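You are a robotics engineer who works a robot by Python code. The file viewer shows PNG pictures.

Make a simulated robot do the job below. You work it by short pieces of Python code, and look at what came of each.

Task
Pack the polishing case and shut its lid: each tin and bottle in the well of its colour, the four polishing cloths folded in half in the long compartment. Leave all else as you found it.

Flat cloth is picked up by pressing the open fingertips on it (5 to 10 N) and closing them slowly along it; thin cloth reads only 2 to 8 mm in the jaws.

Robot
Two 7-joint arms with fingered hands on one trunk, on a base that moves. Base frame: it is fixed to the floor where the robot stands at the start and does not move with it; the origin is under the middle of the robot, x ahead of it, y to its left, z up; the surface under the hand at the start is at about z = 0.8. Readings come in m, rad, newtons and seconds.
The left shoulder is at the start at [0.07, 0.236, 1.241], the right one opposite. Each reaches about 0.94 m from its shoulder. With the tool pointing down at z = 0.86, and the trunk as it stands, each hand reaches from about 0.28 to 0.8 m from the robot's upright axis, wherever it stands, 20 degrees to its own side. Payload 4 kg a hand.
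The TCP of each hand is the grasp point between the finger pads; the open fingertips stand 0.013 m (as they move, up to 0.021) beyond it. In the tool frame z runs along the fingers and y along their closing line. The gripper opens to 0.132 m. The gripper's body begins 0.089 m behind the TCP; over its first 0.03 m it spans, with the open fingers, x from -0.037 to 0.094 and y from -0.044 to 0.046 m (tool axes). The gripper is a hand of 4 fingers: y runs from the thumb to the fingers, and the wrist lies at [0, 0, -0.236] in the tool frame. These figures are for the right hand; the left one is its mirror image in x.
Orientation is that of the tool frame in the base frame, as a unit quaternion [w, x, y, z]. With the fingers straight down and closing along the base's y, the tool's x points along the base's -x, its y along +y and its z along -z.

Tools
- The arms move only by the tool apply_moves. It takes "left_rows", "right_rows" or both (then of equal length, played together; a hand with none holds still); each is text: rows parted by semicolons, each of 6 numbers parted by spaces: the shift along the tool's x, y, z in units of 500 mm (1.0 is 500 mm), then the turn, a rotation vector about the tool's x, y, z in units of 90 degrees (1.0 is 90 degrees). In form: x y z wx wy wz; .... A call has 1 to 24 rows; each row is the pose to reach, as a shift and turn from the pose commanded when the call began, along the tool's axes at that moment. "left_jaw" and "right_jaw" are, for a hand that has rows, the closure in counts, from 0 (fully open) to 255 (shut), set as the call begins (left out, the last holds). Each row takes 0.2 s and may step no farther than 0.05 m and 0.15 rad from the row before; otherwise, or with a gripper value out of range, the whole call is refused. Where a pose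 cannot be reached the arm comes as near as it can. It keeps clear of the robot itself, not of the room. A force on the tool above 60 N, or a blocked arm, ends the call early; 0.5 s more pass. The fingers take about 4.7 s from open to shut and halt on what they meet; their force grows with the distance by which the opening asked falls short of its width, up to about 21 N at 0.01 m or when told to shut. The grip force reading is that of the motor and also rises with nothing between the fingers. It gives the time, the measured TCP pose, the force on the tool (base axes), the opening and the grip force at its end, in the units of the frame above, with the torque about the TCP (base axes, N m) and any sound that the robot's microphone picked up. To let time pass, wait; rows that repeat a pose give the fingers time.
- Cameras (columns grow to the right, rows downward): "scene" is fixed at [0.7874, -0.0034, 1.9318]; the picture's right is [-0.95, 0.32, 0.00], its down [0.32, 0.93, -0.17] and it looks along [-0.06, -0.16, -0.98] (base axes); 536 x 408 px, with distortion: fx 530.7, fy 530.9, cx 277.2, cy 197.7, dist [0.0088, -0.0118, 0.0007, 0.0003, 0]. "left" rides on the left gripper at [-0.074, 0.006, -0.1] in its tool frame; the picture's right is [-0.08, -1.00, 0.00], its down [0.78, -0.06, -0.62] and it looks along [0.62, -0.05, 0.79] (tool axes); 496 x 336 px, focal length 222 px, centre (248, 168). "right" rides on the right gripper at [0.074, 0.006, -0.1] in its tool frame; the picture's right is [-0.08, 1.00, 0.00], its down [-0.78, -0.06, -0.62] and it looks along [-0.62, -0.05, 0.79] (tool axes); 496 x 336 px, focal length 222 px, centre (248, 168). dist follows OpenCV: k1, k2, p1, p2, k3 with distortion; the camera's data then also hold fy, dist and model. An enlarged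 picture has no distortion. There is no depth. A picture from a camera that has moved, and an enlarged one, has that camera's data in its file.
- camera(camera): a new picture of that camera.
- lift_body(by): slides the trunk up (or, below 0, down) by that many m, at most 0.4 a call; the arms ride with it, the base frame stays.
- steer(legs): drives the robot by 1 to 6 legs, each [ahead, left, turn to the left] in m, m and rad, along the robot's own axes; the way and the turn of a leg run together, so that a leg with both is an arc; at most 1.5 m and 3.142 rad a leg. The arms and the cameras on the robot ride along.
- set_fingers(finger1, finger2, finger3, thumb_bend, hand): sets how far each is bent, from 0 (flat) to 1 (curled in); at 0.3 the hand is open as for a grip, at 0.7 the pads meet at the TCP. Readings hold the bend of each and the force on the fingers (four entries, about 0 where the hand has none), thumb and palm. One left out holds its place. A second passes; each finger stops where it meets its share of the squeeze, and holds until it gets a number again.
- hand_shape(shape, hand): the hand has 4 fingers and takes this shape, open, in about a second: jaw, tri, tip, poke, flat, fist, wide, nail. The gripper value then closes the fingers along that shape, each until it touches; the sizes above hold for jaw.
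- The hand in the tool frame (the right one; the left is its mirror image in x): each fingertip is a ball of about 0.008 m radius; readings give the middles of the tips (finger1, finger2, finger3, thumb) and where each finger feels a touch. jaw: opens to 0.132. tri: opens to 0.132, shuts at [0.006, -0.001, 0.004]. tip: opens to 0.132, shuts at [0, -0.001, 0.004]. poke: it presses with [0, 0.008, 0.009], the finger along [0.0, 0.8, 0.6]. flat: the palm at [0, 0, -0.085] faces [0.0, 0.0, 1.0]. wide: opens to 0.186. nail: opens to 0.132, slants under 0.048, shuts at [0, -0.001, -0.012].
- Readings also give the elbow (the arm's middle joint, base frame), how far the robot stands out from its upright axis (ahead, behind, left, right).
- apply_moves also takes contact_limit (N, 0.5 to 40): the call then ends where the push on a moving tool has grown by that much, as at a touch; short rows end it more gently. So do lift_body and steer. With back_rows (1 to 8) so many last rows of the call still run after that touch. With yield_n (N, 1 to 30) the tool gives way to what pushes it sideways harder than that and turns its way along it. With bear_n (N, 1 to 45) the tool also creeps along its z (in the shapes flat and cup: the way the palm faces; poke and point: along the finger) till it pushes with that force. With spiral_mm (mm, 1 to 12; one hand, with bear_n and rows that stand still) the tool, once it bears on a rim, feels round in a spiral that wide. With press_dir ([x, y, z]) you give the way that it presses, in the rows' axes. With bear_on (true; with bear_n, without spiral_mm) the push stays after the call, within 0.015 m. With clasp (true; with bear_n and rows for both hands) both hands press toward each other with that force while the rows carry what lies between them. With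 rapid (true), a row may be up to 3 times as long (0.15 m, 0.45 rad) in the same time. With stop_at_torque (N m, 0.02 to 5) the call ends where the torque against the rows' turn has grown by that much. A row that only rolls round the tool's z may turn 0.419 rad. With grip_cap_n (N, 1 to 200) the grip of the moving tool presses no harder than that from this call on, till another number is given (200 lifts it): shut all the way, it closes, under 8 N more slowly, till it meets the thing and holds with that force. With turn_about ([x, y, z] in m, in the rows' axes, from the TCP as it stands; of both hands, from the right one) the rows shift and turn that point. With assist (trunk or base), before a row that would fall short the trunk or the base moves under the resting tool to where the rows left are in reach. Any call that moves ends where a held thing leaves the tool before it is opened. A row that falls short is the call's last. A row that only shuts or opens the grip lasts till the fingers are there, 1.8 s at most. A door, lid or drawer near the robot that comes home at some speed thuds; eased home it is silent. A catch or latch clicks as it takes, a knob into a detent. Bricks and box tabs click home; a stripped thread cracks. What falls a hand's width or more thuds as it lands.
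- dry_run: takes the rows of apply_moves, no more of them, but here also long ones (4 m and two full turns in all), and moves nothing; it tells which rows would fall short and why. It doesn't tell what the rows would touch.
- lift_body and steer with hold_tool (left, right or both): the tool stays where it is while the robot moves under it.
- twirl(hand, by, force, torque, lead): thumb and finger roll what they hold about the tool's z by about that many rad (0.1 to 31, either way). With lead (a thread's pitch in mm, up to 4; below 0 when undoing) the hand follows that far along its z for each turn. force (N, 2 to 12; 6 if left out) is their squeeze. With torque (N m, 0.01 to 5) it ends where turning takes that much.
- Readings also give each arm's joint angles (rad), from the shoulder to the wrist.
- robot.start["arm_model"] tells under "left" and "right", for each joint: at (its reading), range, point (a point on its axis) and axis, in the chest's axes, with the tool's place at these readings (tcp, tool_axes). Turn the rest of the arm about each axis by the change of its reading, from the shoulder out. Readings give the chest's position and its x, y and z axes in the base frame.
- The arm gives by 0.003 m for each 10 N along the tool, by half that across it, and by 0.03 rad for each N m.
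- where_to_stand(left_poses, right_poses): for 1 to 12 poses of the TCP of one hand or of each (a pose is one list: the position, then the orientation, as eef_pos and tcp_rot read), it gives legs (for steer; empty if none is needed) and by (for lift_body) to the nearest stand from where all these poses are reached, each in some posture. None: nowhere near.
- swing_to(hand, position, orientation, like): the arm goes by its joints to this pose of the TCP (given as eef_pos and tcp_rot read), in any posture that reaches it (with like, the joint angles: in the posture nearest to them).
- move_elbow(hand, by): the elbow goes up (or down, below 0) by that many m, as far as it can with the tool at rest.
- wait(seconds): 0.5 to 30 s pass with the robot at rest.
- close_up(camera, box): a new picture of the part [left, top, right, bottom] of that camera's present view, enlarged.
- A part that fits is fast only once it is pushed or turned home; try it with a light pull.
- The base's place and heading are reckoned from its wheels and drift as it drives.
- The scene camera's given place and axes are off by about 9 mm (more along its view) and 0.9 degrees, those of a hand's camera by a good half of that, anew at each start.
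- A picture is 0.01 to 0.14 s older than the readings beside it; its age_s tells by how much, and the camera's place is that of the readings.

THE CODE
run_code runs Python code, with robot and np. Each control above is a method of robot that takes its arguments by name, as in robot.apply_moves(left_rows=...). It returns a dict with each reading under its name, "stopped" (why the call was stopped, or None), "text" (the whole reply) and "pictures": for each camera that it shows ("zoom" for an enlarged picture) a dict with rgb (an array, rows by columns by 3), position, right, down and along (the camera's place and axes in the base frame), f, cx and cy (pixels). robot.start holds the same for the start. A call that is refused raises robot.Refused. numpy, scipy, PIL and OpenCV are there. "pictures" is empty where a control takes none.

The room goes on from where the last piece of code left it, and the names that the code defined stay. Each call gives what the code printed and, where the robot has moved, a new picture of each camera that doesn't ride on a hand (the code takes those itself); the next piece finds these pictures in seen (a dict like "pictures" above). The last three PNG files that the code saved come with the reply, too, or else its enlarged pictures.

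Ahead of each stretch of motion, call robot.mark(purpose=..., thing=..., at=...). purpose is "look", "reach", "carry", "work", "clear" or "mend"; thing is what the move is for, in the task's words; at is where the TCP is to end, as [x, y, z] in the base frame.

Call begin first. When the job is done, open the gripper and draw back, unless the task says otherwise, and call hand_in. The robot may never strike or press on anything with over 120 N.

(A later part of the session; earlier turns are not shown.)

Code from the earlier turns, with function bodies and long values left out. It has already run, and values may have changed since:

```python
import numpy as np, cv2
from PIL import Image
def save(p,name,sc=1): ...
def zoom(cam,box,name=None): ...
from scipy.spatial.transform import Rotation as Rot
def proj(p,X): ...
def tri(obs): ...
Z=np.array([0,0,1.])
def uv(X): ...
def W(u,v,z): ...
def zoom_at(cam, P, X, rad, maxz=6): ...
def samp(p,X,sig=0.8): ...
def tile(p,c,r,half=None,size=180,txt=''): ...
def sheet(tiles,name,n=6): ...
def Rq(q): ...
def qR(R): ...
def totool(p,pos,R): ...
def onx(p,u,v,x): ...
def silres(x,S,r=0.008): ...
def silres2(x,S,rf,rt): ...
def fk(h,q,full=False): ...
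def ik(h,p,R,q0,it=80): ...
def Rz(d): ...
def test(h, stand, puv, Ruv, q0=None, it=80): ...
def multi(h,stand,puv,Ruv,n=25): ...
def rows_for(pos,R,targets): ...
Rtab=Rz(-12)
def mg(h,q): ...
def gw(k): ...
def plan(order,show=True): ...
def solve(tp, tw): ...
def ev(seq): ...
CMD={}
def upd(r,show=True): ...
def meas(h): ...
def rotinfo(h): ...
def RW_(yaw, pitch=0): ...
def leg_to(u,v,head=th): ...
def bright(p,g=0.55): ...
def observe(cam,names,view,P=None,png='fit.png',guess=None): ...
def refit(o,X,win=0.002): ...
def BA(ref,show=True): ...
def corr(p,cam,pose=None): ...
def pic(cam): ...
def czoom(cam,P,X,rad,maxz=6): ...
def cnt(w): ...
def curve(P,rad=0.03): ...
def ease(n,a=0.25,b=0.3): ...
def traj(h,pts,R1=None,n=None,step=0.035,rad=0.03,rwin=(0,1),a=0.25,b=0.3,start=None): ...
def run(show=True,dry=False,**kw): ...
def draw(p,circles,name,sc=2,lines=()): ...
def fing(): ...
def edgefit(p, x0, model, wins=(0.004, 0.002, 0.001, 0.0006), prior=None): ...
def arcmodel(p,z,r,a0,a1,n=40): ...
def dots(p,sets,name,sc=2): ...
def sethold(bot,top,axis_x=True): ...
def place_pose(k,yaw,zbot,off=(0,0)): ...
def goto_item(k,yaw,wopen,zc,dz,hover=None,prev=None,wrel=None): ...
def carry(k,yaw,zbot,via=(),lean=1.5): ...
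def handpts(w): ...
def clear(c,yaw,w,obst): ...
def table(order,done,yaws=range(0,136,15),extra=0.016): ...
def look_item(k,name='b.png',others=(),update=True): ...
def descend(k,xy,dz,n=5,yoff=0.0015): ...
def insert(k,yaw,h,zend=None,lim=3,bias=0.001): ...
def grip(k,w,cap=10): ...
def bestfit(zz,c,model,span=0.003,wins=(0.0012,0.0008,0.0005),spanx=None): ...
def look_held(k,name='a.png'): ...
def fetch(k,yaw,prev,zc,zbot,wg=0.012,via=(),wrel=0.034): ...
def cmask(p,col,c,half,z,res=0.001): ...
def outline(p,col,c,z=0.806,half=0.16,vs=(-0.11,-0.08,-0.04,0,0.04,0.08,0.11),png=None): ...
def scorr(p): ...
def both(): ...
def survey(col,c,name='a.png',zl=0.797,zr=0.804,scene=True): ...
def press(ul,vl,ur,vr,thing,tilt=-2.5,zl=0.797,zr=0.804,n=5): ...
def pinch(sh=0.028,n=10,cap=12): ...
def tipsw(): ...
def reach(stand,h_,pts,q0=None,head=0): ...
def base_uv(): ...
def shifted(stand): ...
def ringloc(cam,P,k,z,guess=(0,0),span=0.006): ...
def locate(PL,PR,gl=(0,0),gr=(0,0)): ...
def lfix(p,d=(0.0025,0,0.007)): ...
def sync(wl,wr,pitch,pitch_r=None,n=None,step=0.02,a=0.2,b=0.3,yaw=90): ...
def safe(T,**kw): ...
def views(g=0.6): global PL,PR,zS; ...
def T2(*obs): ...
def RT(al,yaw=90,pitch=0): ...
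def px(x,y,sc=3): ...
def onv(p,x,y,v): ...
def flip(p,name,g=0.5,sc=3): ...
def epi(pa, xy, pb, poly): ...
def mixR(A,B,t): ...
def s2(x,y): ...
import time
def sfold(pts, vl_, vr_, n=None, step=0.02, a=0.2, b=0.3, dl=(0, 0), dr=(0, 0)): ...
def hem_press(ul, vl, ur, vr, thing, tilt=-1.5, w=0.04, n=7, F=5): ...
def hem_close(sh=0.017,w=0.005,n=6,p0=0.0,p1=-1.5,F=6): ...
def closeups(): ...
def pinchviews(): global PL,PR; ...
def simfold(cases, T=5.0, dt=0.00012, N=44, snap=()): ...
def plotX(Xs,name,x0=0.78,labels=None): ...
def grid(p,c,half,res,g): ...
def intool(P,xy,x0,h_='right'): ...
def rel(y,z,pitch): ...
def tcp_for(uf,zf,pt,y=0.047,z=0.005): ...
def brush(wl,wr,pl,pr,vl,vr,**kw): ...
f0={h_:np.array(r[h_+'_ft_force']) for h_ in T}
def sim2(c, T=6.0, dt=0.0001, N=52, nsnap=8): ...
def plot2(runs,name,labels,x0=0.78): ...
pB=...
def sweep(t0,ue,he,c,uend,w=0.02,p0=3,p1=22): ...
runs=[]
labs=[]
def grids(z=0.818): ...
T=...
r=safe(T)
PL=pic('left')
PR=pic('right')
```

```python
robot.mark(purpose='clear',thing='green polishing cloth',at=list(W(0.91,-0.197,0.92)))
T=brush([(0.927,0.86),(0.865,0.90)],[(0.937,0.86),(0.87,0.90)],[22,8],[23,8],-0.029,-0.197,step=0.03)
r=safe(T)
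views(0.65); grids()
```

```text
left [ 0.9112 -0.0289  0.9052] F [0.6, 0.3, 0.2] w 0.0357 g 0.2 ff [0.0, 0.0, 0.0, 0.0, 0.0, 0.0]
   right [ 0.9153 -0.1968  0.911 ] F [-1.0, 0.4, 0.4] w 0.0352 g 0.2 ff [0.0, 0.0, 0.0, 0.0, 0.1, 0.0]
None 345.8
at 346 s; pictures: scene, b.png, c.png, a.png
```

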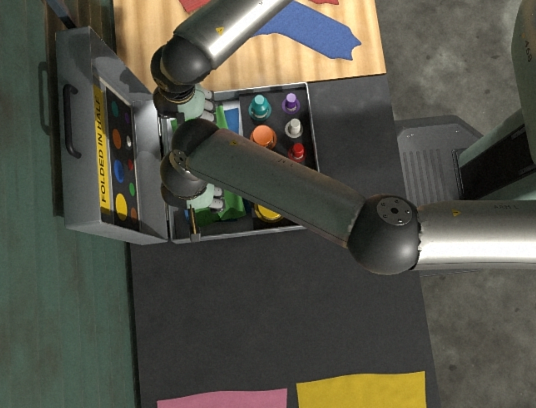

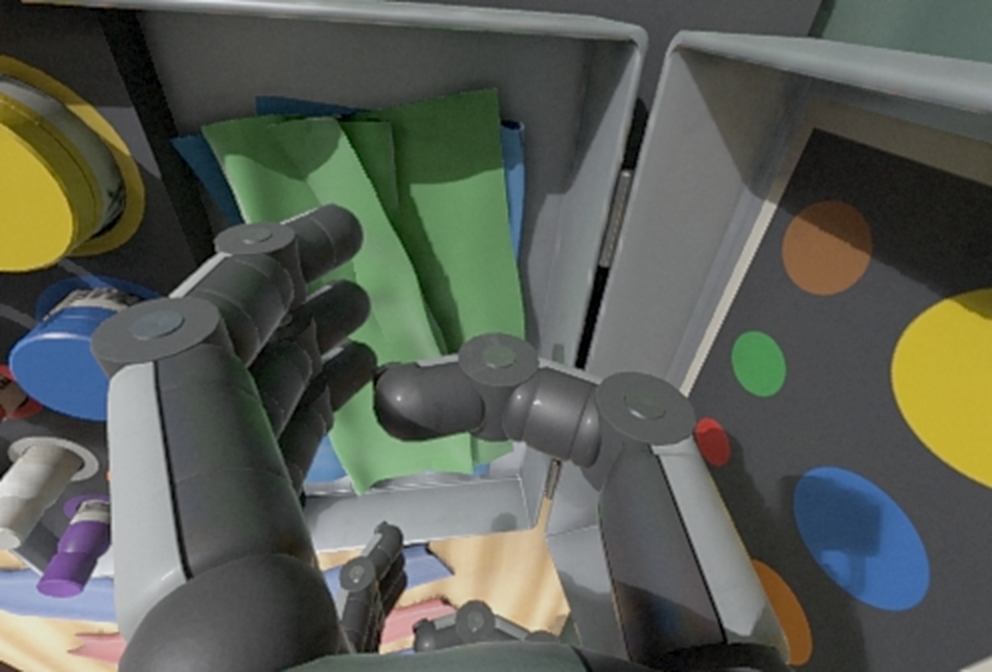

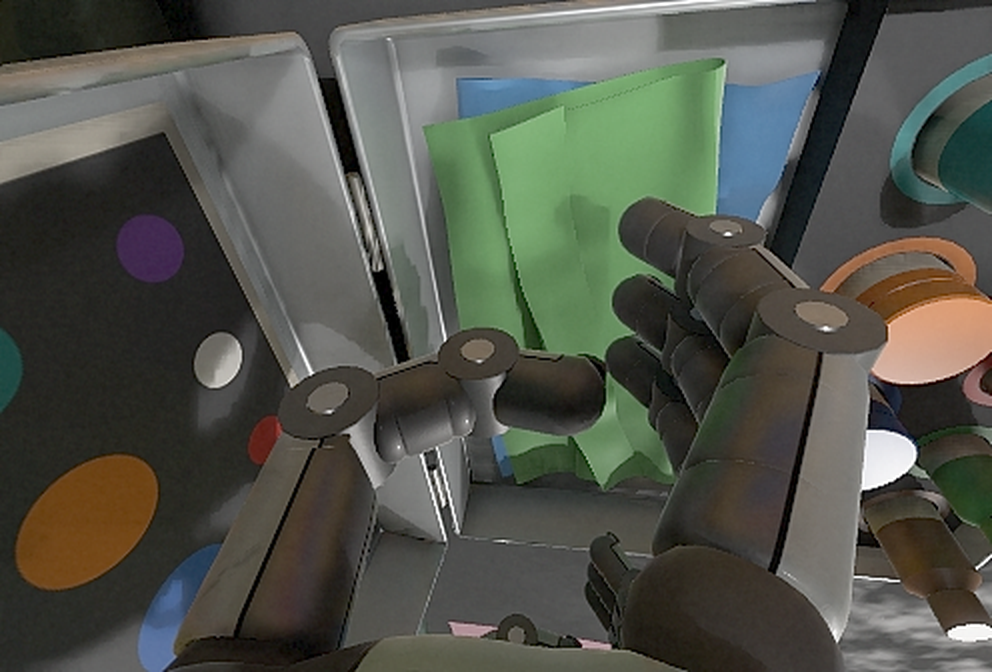

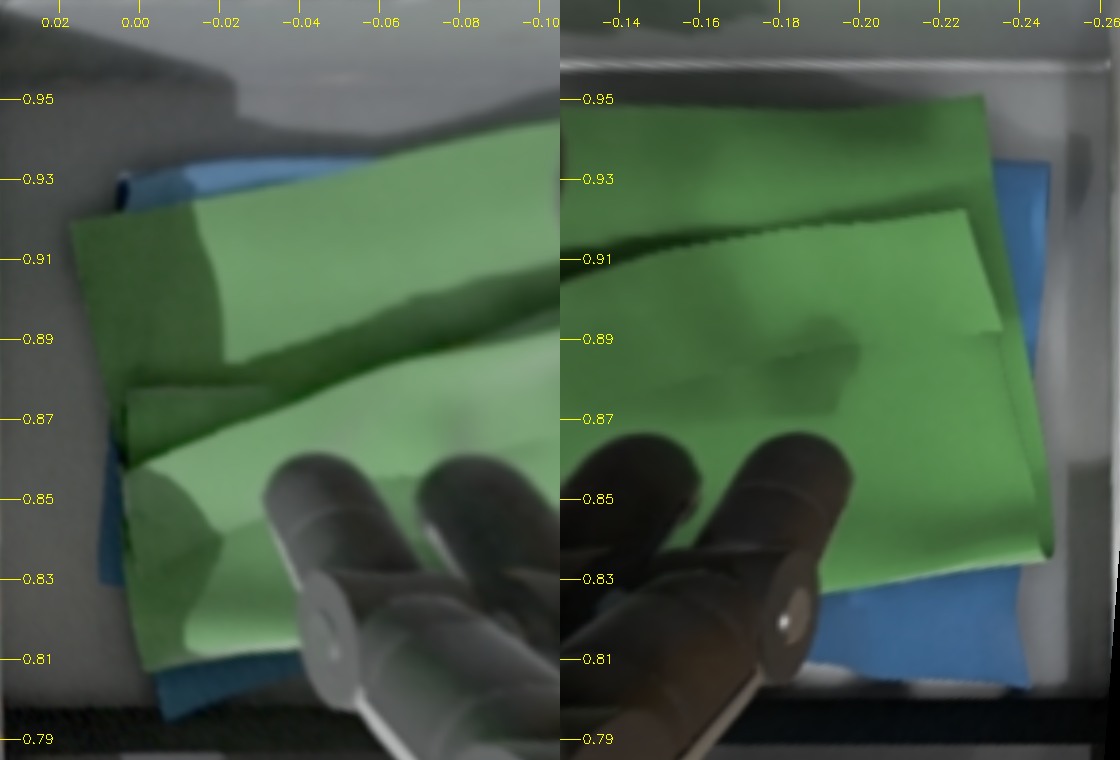

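```python
def pathC(Lh=0.108,u0=0.815,drag=0.015,he=0.016):
    ue=u0+Lh-he+0.012+drag
    return [(0,u0,Lh+0.02,0,0),(0.7,u0,Lh+0.005,0,0),(1.0,u0+0.01,Lh-0.006,0,0),(2.8,ue,he,8,0),(3.0,ue,he,8,0),(3.6,ue+0.018,he+0.004,18,0.018),(4.0,ue+0.03,he+0.012,22,0.02),(4.5,ue+0.025,he+0.06,20,0.02)]
runs=[];labs=[]
for i1,i2,sp in((22,30,0),(22,30,0.25),(24,32,0.12),(20,28,0.12),(20,32,0.12)):
    r1=sim2(dict(ell=0.013,i1=i1,i2=i2,splay=sp,path=pathC(Lh=0.005*(52-(i2-i1))/2)),T=5.0,nsnap=10); runs.append(r1[2:]); X=r1[-1][0]; labs.append(f'{i1},{i2} splay {sp} top hem {X[0].real:.3f} bottom hem {X[-1].real:.3f} fold {X.real.max():.3f}')
plot2(runs,'a.png',labs)
```

```text
at 346 s; pictures: a.png
```

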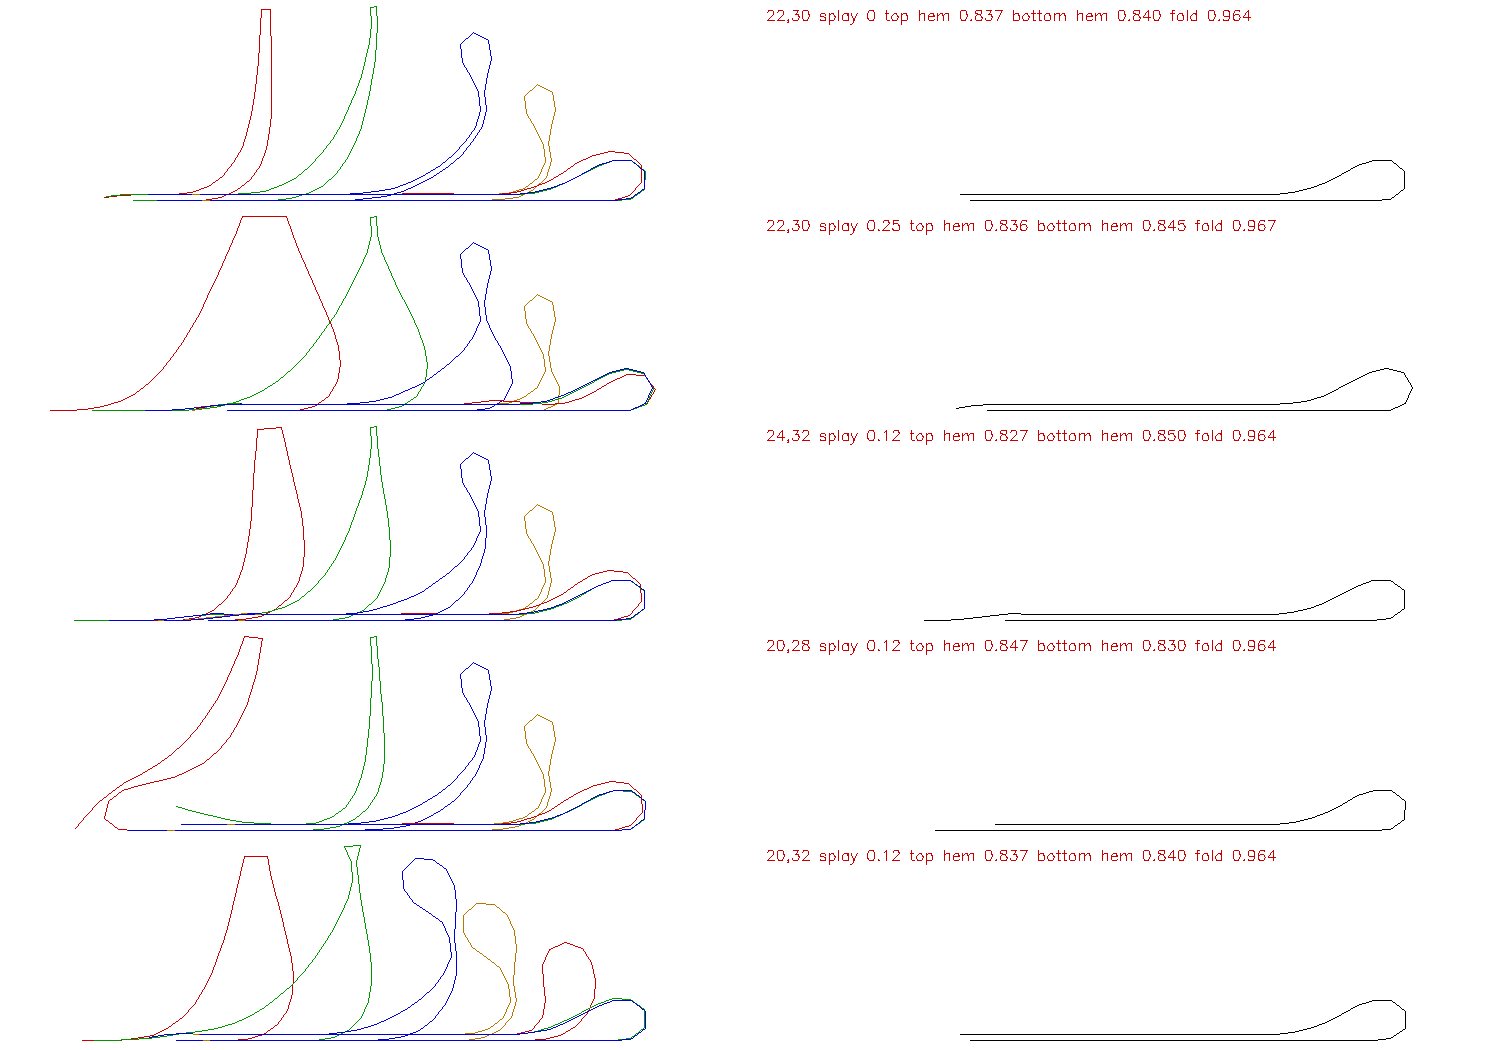

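```python
robot.mark(purpose='mend',thing='green polishing cloth',at=list(W(0.862,-0.028,0.822)))
TL=traj('left',[(0.862,-0.028,0.87),(0.861,-0.028,0.8235)],RW_(90,-2.5),n=9,a=0.5,b=0.3,rad=0.02)
TR=traj('right',[(0.84,-0.205,0.95)],RW_(90,0),n=9)
r=safe(dict(left=TL,right=TR),left_jaw=cnt(0.04),right_jaw=cnt(0.04)); t0=np.array(r['left_torque']); f0=np.array(r['left_ft_force']); tipsw(); print(r['left_fingertips'])
r=run(left=[CMD['left']]*4,bear_n=3,show=False); both(); print('dF',uv(r['left_ft_force']-f0),'dT',uv(r['left_torque']-t0)); tipsw()
PL=pic('left'); PR=pic('right'); save(bright(PL,0.65),'b.png',2); save(bright(PR,0.65),'c.png',2)
```

```text
left [ 0.8614 -0.0276  0.824 ] F [0.1, 0.3, -0.2] w 0.0399 g 0.1 ff [0.0, 0.0, 0.0, 0.0, 0.1, 0.1]
   right [ 0.839  -0.2053  0.9494] F [-1.3, 0.6, 0.5] w 0.0392 g 0.0 ff [0.0, 0.0, 0.1, 0.0, 0.1, 0.1]
None 348.7
left finger2 [ 0.8326 -0.0279  0.819 ] thumb [ 0.8903 -0.027   0.8189]
right finger2 [ 0.8114 -0.2053  0.9444] thumb [ 0.8678 -0.2051  0.9454]
[[-0.0231, 0.0296, 0.006], [0.0003, 0.0285, 0.0062], [0.0227, 0.0283, 0.0051], [-0.0006, -0.0291, 0.0039]]
   left [ 0.8612 -0.0281  0.8187] F [0.2, 0.6, 0.9] w 0.04 g 0.0 ff [0.1, 0.0, 0.0, 0.0, 0.0, 0.1]
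   right [ 0.8389 -0.2054  0.9496] F [-1.2, 0.6, 0.5] w 0.0392 g 0.0 ff [0.0, 0.1, 0.0, 0.0, 0.0, 0.1]
dF [0.0354 0.3142 1.1   ] dT [ 0.0021 -0.0098  0.    ]
left finger2 [ 0.8324 -0.0284  0.8137] thumb [ 0.8901 -0.0275  0.8136]
right finger2 [ 0.8113 -0.2054  0.9445] thumb [ 0.8677 -0.2052  0.9457]
at 350 s; pictures: scene, b.png, c.png
```

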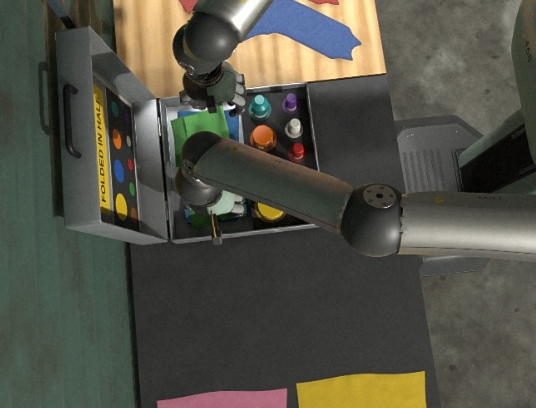

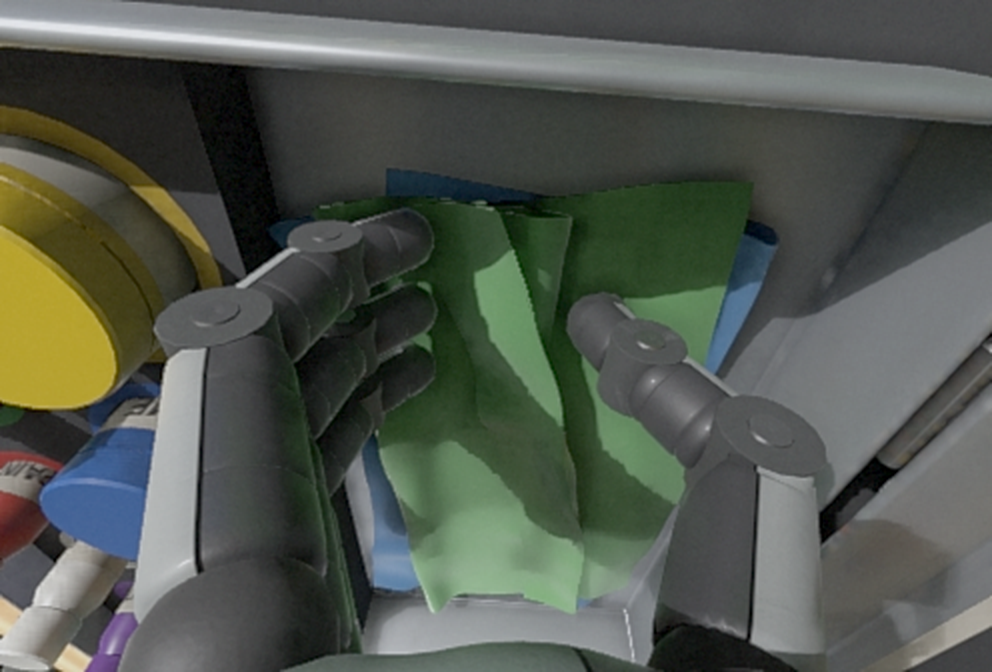

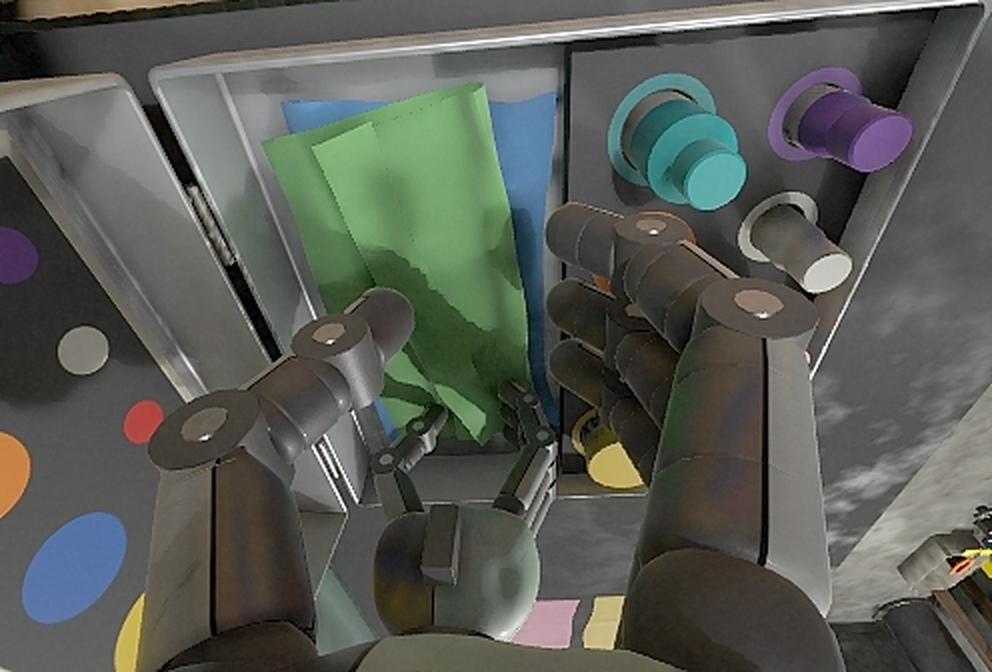

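```python
c=uv(CMD['left'][0]); n=6
T=[(W(c[0]+0.006*min(1,(i+1)/n),c[1],c[2]-0.0008*min(1,(i+1)/n)),RW_(90,-1.5)) for i in range(n+1)]
r=safe(dict(left=T),left_jaw=cnt(0.005),grip_cap_n=200); print(r['left_fingertips']); tipsw()
PL=pic('left'); PR=pic('right'); save(bright(PL,0.65),'b.png',2)
zL=corr(zoom('left',[165,75,325,215]),'left'); save(bright(zL,0.5),'a.png',2)
c=zoom_at('right',PR['raw'],meas('left')[0],0.06); save(bright(c,0.5),'c.png',2)
```

```text
left [ 0.8677 -0.0279  0.8185] F [0.3, 0.4, 1.1] w 0.0039 g 2.7 ff [0.0, 0.0, 0.0, 0.0, 0.0, 0.0]
   right [ 0.8389 -0.2054  0.9496] F [-1.1, 0.6, 0.7] w 0.0392 g 0.0 ff [0.0, 0.1, 0.0, 0.0, 0.1, 0.0]
None 351.7
[[-0.0233, 0.0072, 0.0031], [0.0002, 0.0095, 0.0056], [0.0229, 0.0062, 0.0033], [-0.0006, -0.0088, 0.0025]]
left finger2 [ 0.858  -0.0281  0.8131] thumb [ 0.8764 -0.0273  0.8158]
right finger2 [ 0.8113 -0.2054  0.9445] thumb [ 0.8677 -0.2052  0.9457]
at 352 s; pictures: scene, b.png, a.png, c.png
```

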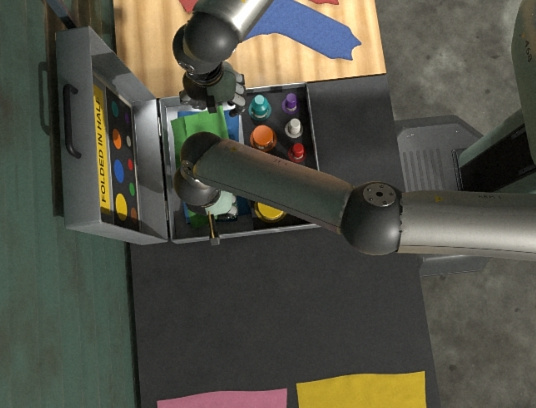

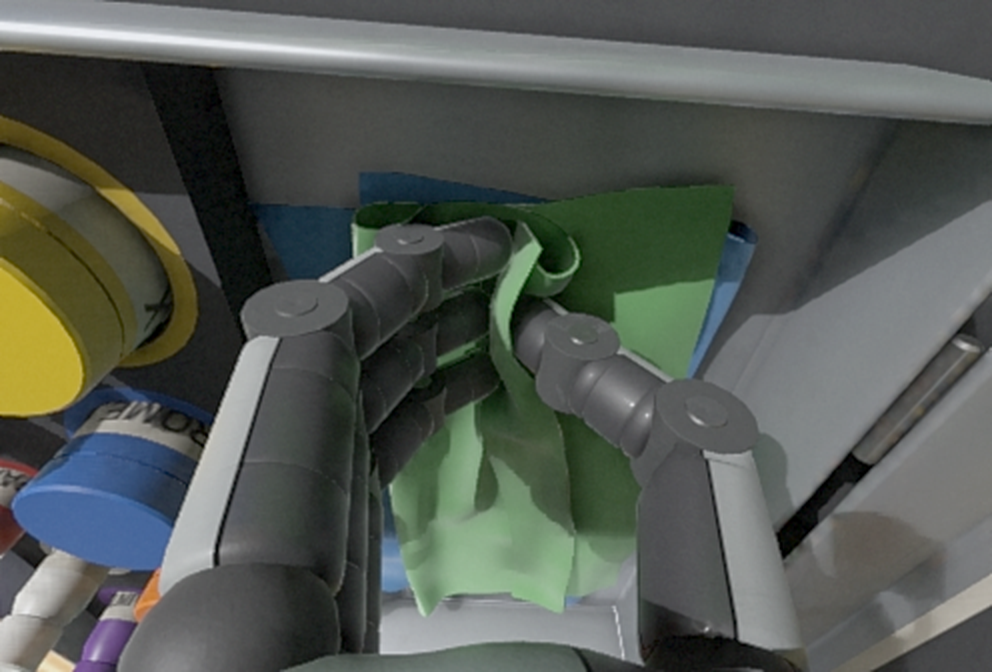

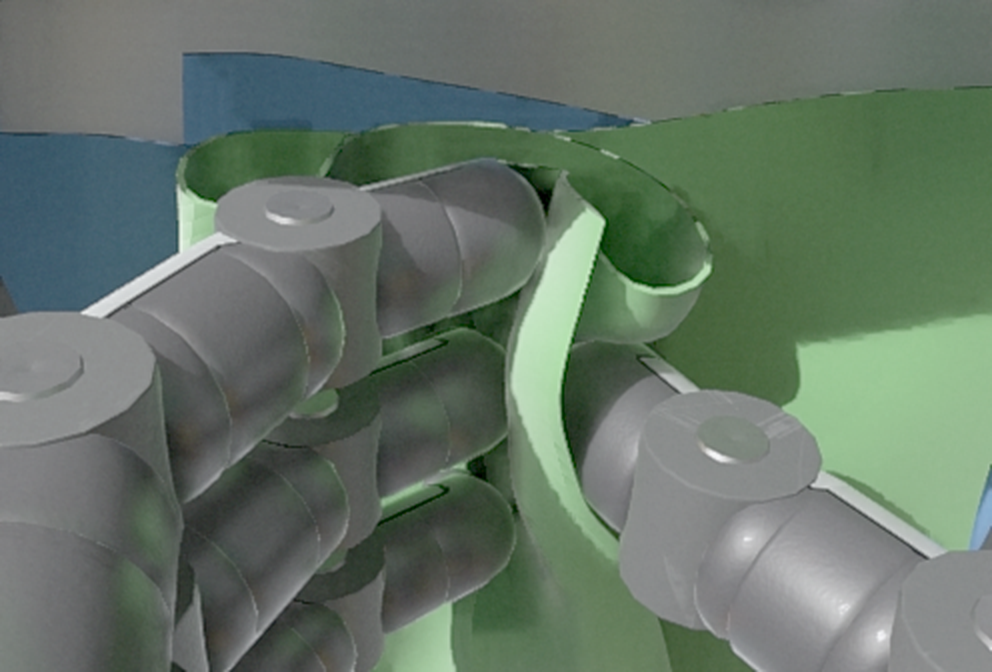

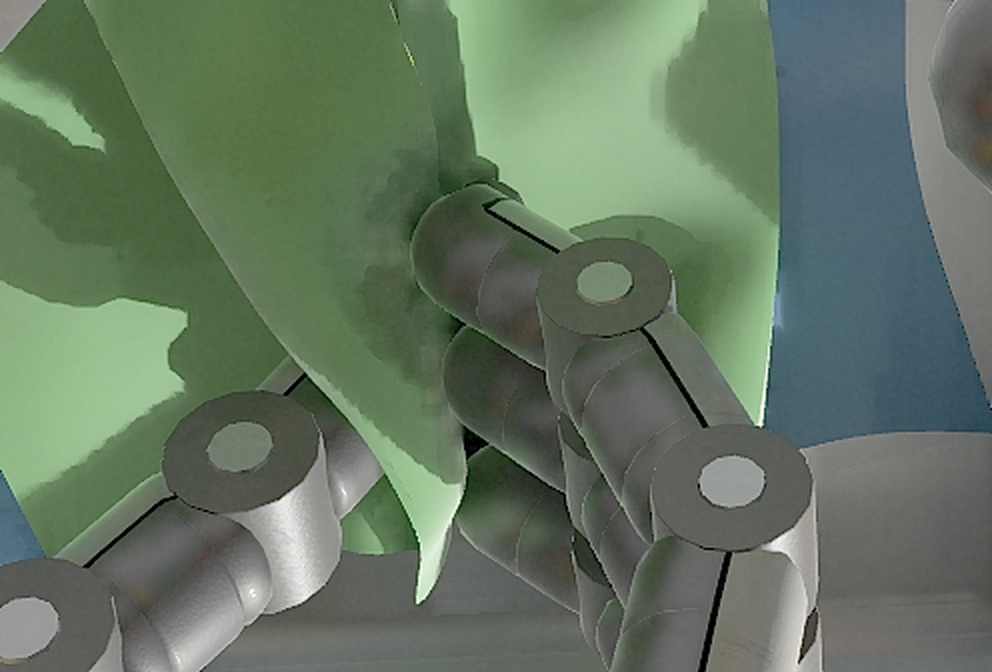

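```python
r=upd(robot.set_fingers(finger1=0.68,finger2=0.76,finger3=0.68,thumb_bend=0.75,hand='left'),False); print(r['left_bend'],r['left_fingertips'],r['stopped'])
robot.mark(purpose='mend',thing='green polishing cloth',at=list(W(0.84,-0.05,1.23)))
TL=traj('left',[(0.872,-0.035,0.88),(0.878,-0.075,0.98),(0.875,-0.085,1.08),(0.84,-0.05,1.23)],RW_(90,10),n=19,a=0.3,b=0.35,rad=0.05)
TR=traj('right',[(0.80,-0.235,1.0),(0.785,-0.2,1.03)],RT(78),n=19,rwin=(0.05,0.9),a=0.1)
safe(dict(left=TL,right=TR))
time.sleep(2)
PL=pic('left'); PR=pic('right'); save(bright(PL,0.65),'b.png',2); flip(PR,'c.png',0.6,2)
zS=scorr(zoom('scene',[140,90,300,250])); save(bright(zS,0.7),'a.png',2)
```

```text
[0.69, 0.7, 0.68, 0.7] [[-0.0236, 0.0102, 0.0045], [-0.0006, 0.009, 0.0044], [0.0231, 0.0109, 0.0047], [0.0, -0.0079, 0.0029]] None
   left [ 0.8396 -0.0489  1.2302] F [0.3, 0.4, -0.2] w 0.0153 g 0.1 ff [0.0, 0.1, 0.1, 0.0, 0.0, 0.0]
   right [ 0.7838 -0.2005  1.0301] F [-1.6, 2.0, 1.4] w 0.0392 g 0.0 ff [0.0, 0.1, 0.1, 0.0, 0.1, 0.0]
None 358.1
at 361 s; pictures: scene, b.png, c.png, a.png
```

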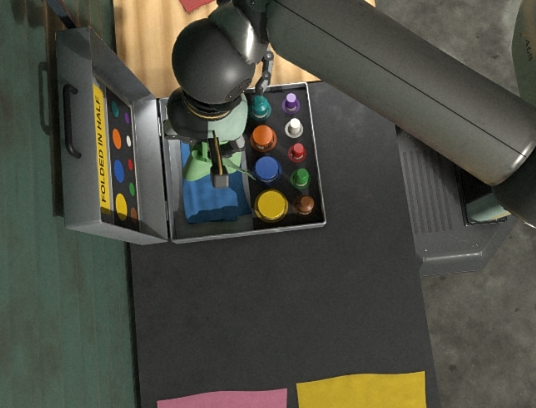

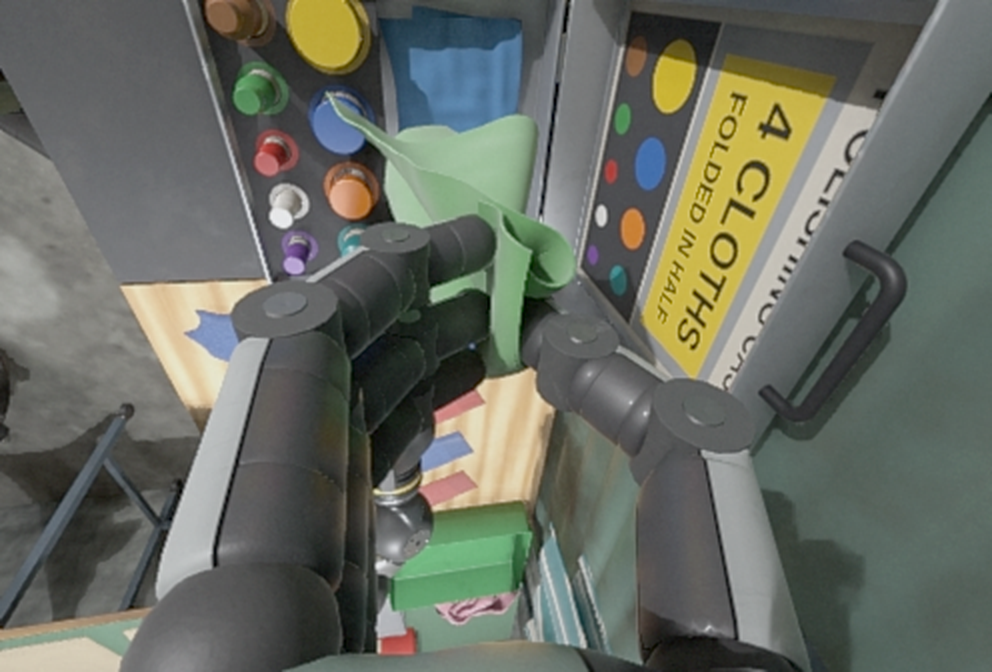

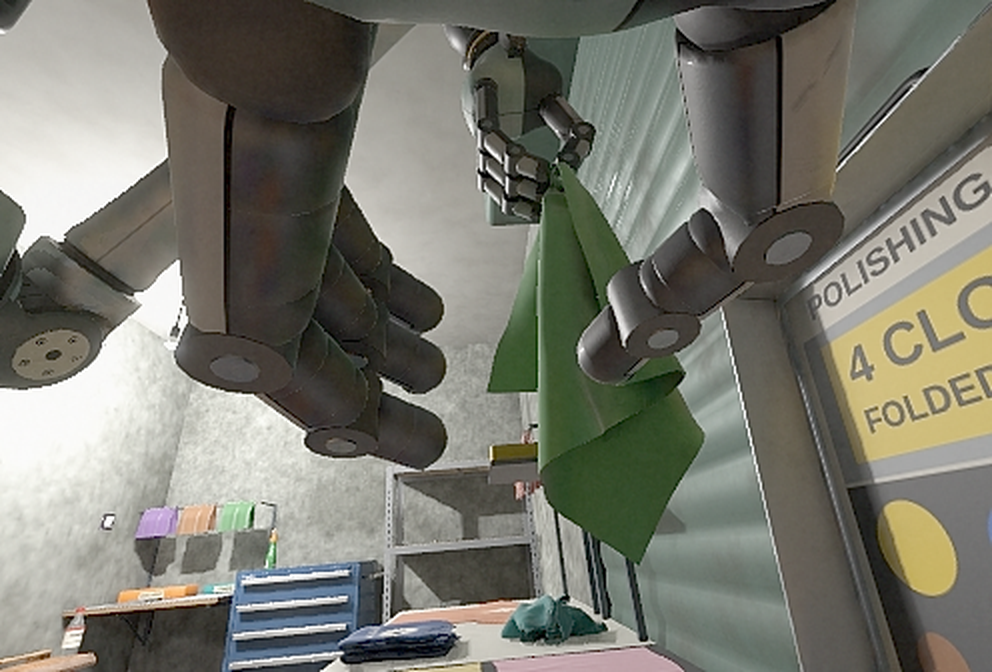

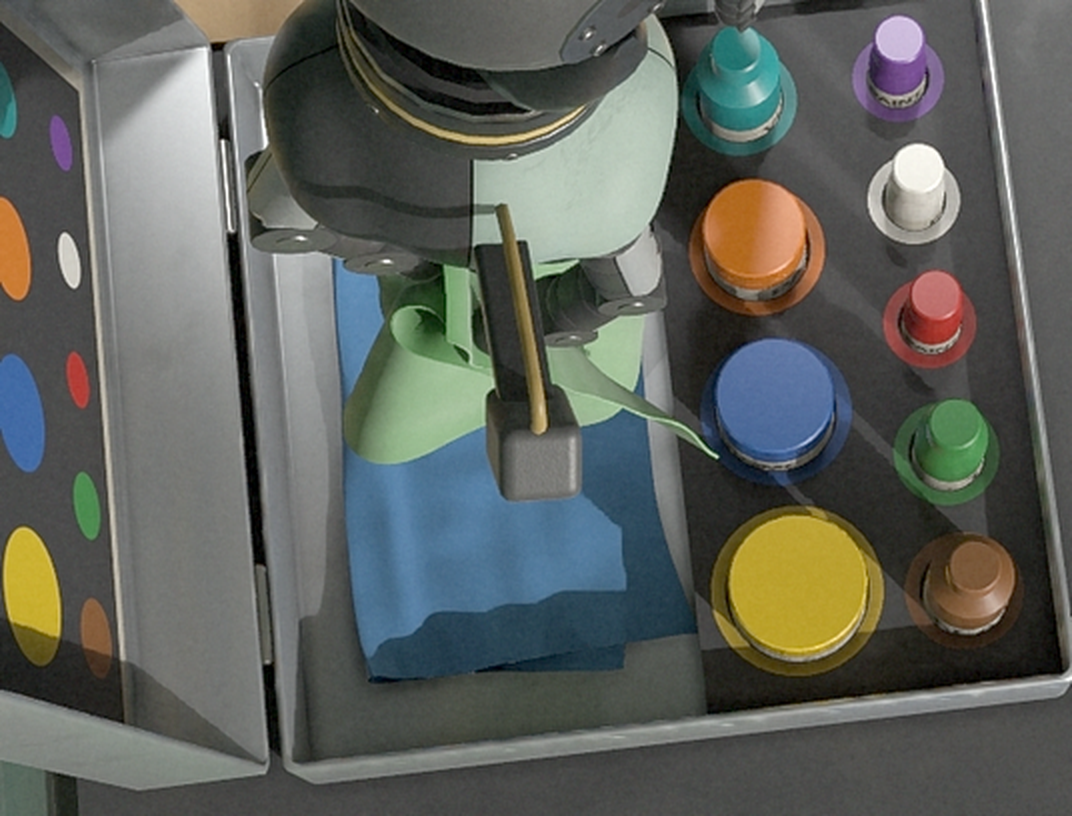

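```python
PLf=lfix(PL)
def f2(x,y): return (495-(x/2-0.25),335-(y/2-0.25))
X,e=tri([(PLf,*s2(322,93)),(PR,*f2(487,392))]); C0=uv(X); print('corner L+R',C0,e)
X,e=tri([(zS,*s2(720,459)),(PR,*f2(487,392))]); print('corner S+R',uv(X),e)
edge=[f2(487,392),f2(494,355),f2(512,300),f2(527,250),f2(545,200)]
for xy in((335,100),(352,115),(375,130),(400,150)): print('edge',epi(PLf,s2(*xy),PR,edge))
low=[f2(487,392),f2(538,391)]
for xy in((335,112),(360,135),(385,160)): print('low edge',epi(PLf,s2(*xy),PR,low))
print(uv(meas('left')[0]))
zL=corr(zoom('left',[150,35,290,150]),'left'); save(bright(zL,0.7),'b.png',2)
zR=corr(zoom('right',[130,45,270,265]),'right'); flip(zR,'a.png',0.6)
```

```text
corner L+R [ 0.7782 -0.0194  1.0766] [0.0009, 0.0009]
corner S+R [ 0.7791 -0.0203  1.0762] [0.0, 0.0]
edge (array([ 0.7871, -0.0163,  1.1079]), np.float64(0.0))
edge (array([ 0.7958, -0.0173,  1.1302]), np.float64(0.0))
edge (array([ 0.8061, -0.016 ,  1.1578]), np.float64(0.0))
edge (array([ 0.8149, -0.0158,  1.1824]), np.float64(0.0))
low edge (array([ 0.7818, -0.0287,  1.0733]), np.float64(0.0001))
low edge (array([ 0.7928, -0.0408,  1.0689]), np.float64(0.0001))
low edge (array([ 0.8047, -0.0555,  1.0635]), np.float64(0.0))
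[ 0.8396 -0.0489  1.2302]
at 361 s; pictures: b.png, a.png
```

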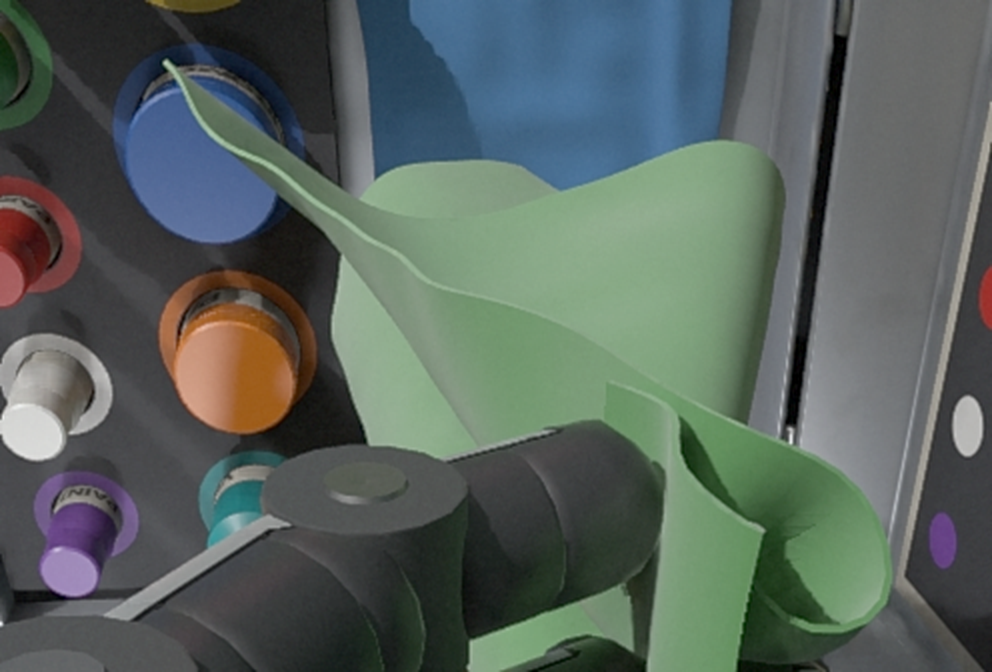

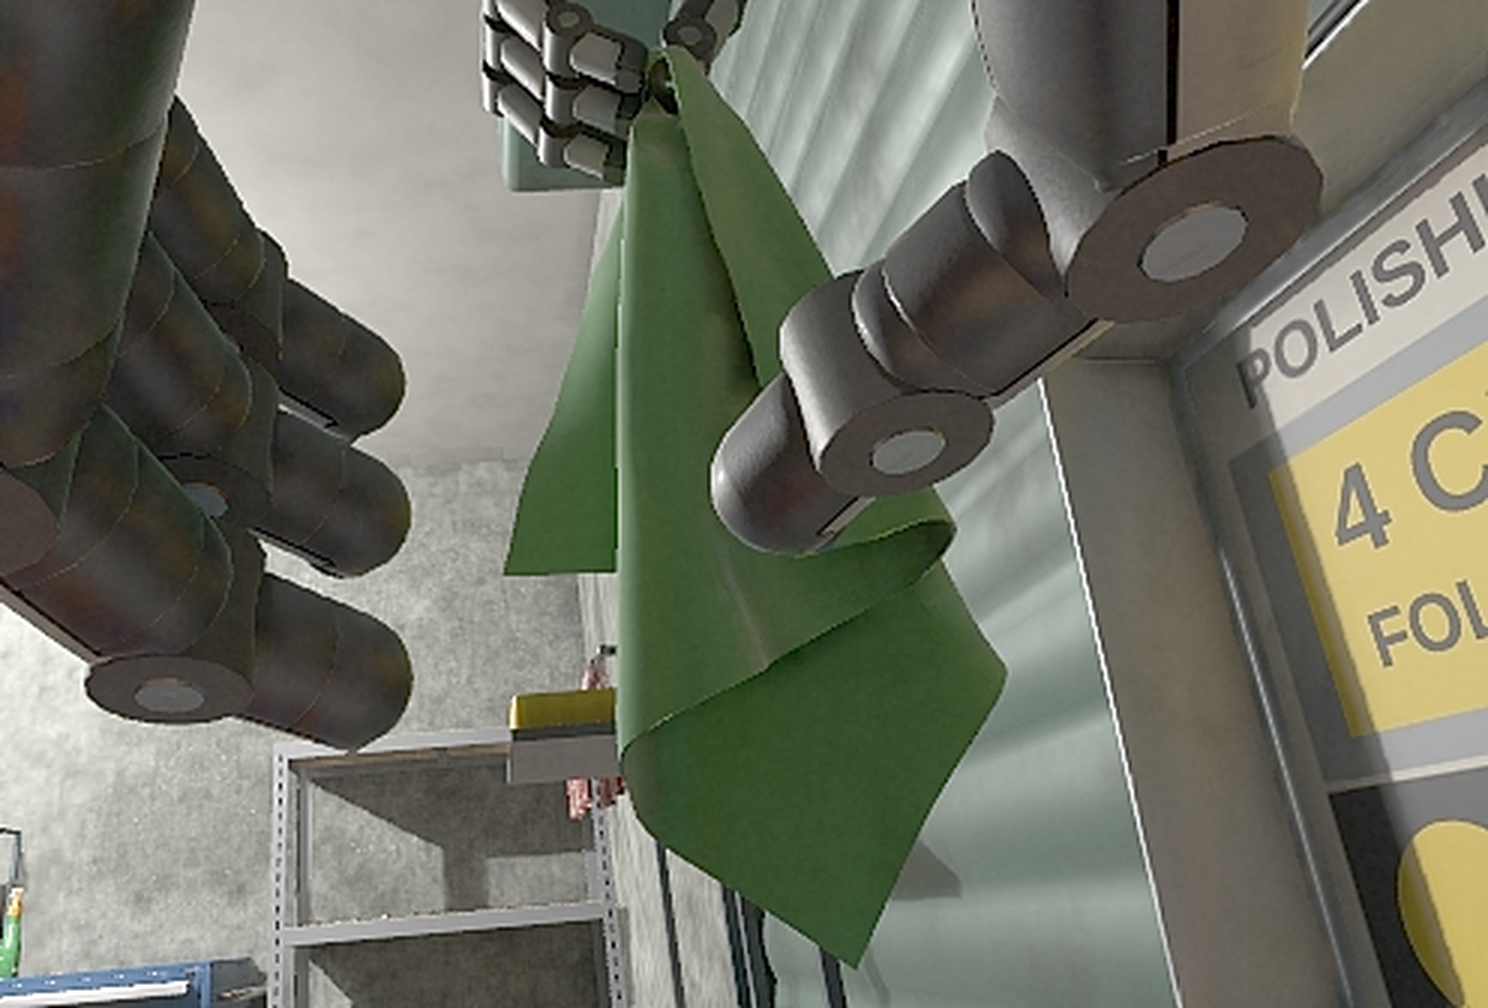

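```python
def Rzd(d): return Rot.from_rotvec(Z*np.radians(d)).as_matrix()
def Rof(zt,xt):
    zt=np.array(zt,float); zt/=np.linalg.norm(zt); xt=np.array(xt,float); xt-=zt*(xt@zt); xt/=np.linalg.norm(xt)
    return Rtab@np.column_stack([xt,np.cross(zt,xt),zt])
yaw=80; Rm=Rot.from_rotvec([0,0,np.radians(yaw)]).as_matrix()
Pl0=uv(meas('left')[0]); Pl1=np.array([0.825,-0.01,1.23])
C1=Rm@(np.array([0.7785,-0.02,1.0765])-Pl0)+Pl1; e1=Rm@np.array([0.52,-0.81,-0.27]); e2=Rm@np.array([0.28,0.06,0.96]); print(C1,e1,e2)
R1=Rof(e1,-e2); zt=uv(R1[:,2]); pre=C1+0.03*e2+0.012*e1-0.07*zt; print(pre,zt,np.degrees(np.linalg.norm(Rot.from_matrix(CMD['right'][1].T@R1).as_rotvec())))
robot.mark(purpose='mend',thing='green polishing cloth',at=list(W(*pre)))
TL=traj('left',[Pl1],Rzd(yaw)@CMD['left'][1],n=17,a=0.35,b=0.4)
TR=traj('right',[(0.72,-0.17,1.09),pre],R1,n=17,a=0.25,b=0.3,rad=0.05)
safe(dict(left=TL,right=TR))
time.sleep(3)
PL=pic('left'); PR=pic('right'); save(bright(PL,0.65),'b.png',2)
zR=corr(zoom('right',[150,60,350,260]),'right'); flip(zR,'a.png',0.6)
zS=scorr(zoom('scene',[190,120,320,230])); save(bright(zS,0.7),'c.png',2)
```

```text
[ 0.7859 -0.0652  1.0763] [ 0.888   0.3714 -0.27  ] [-0.0105  0.2862  0.96  ]
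[ 0.7341 -0.0781  1.1208] [ 0.8883  0.3716 -0.2701] 65.22945519200348
Traceback (most recent call last):
  File "code162", line 13, in <module>
    safe(dict(left=TL,right=TR))
    ~~~~^^^^^^^^^^^^^^^^^^^^^^^^
  File "code78", line 12, in safe
    assert d['text'].startswith('every row'),d['text'][:400]
           ~~~~~~~~~~~~~~~~~~~~^^^^^^^^^^^^^
AssertionError: left hand would fall short: row 11, 12, 13, 14, 15, 16, 17 (row 11: joint 3, 5 at its end (1 is at the shoulder); short by 0.001 m and 0.052 rad; the last pose is in reach with the trunk moved by 0.05 m; with assist the robot looks for a place from which the rows are in reach)
left fingertips at the last pose, as now bent (base frame): [[0.779, -0.181, 1.223], [0.801, -0.188, 1.223], [0.822, -0.19
at 361 s; pictures: scene
```

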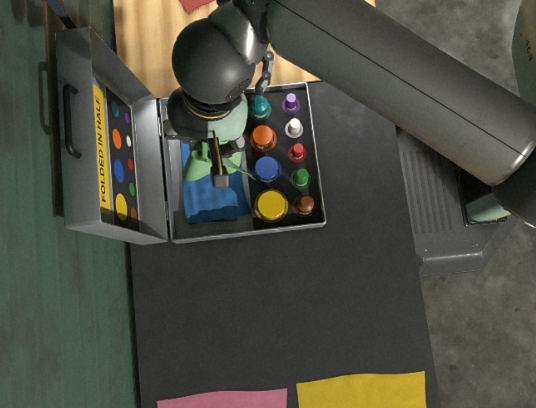

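```python
for Pl1,Rl in(((0.83,-0.04,1.21),Rzd(yaw)@CMD['left'][1]),((0.83,-0.03,1.22),RW_(170,8)),((0.83,-0.05,1.19),Rzd(yaw)@CMD['left'][1])):
    Pl1=np.array(Pl1); C1=Rm@(np.array([0.7785,-0.02,1.0765])-Pl0)+Pl1; pre=C1+0.03*e2+0.012*e1-0.07*zt
    TL=traj('left',[Pl1],Rl,n=17,a=0.35,b=0.4); TR=traj('right',[(0.73,-0.18,1.08),pre],R1,n=17,a=0.25,b=0.3,rad=0.05)
    print(Pl1,pre,robot.dry_run(left_rows=rows_for(*CMD['left'],TL),right_rows=rows_for(*CMD['right'],TR))['text'][:150])
```

```text
[ 0.83 -0.04  1.21] [ 0.7391 -0.1081  1.1008] left hand would fall short: row 11, 12, 13, 14, 15, 16, 17 (row 11: joint 3, 5 at its end (1 is at the shoulder); short by 0.001 m and 0.07 rad; the l
[ 0.83 -0.03  1.22] [ 0.7391 -0.0981  1.1108] every row is in reach
left fingertips at the last pose, as now bent (base frame): [[0.781, -0.203, 1.212], [0.802, -0.21, 1.215], [0.823, -0.22, 1.217
[ 0.83 -0.05  1.19] [ 0.7391 -0.1181  1.0808] left hand would fall short: row 13, 14, 15, 16, 17 (row 13: joint 3, 5 at its end (1 is at the shoulder); short by 0.003 m and 0.105 rad; the last pos
at 361 s; pictures: scene
```

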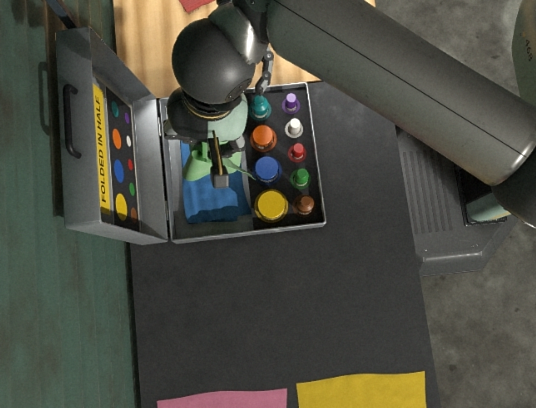

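```python
Pl1=np.array((0.83,-0.03,1.22)); C1=Rm@(np.array([0.7785,-0.02,1.0765])-Pl0)+Pl1; pre=C1+0.03*e2+0.012*e1-0.07*zt
robot.mark(purpose='mend',thing='green polishing cloth',at=list(W(*pre)))
TL=traj('left',[Pl1],RW_(170,8),n=17,a=0.35,b=0.4); TR=traj('right',[(0.73,-0.18,1.08),pre],R1,n=17,a=0.25,b=0.3,rad=0.05)
safe(dict(left=TL,right=TR))
time.sleep(3)
PL=pic('left'); PR=pic('right'); save(bright(PL,0.65),'b.png',2)
zR=corr(zoom('right',[150,60,350,260]),'right'); flip(zR,'a.png',0.6)
zS=scorr(zoom('scene',[190,100,320,210])); save(bright(zS,0.7),'c.png',2)
```

```text
left [ 0.8289 -0.0285  1.2197] F [0.3, 0.2, -0.3] w 0.0152 g 0.0 ff [0.0, 0.0, 0.0, 0.0, 0.2, 0.1]
   right [ 0.7393 -0.0978  1.1096] F [-1.1, 1.6, 1.5] w 0.0392 g 0.2 ff [0.0, 0.0, 0.1, 0.1, 0.0, 0.0]
None 364.9
at 366 s; pictures: scene, b.png, a.png, c.png
```

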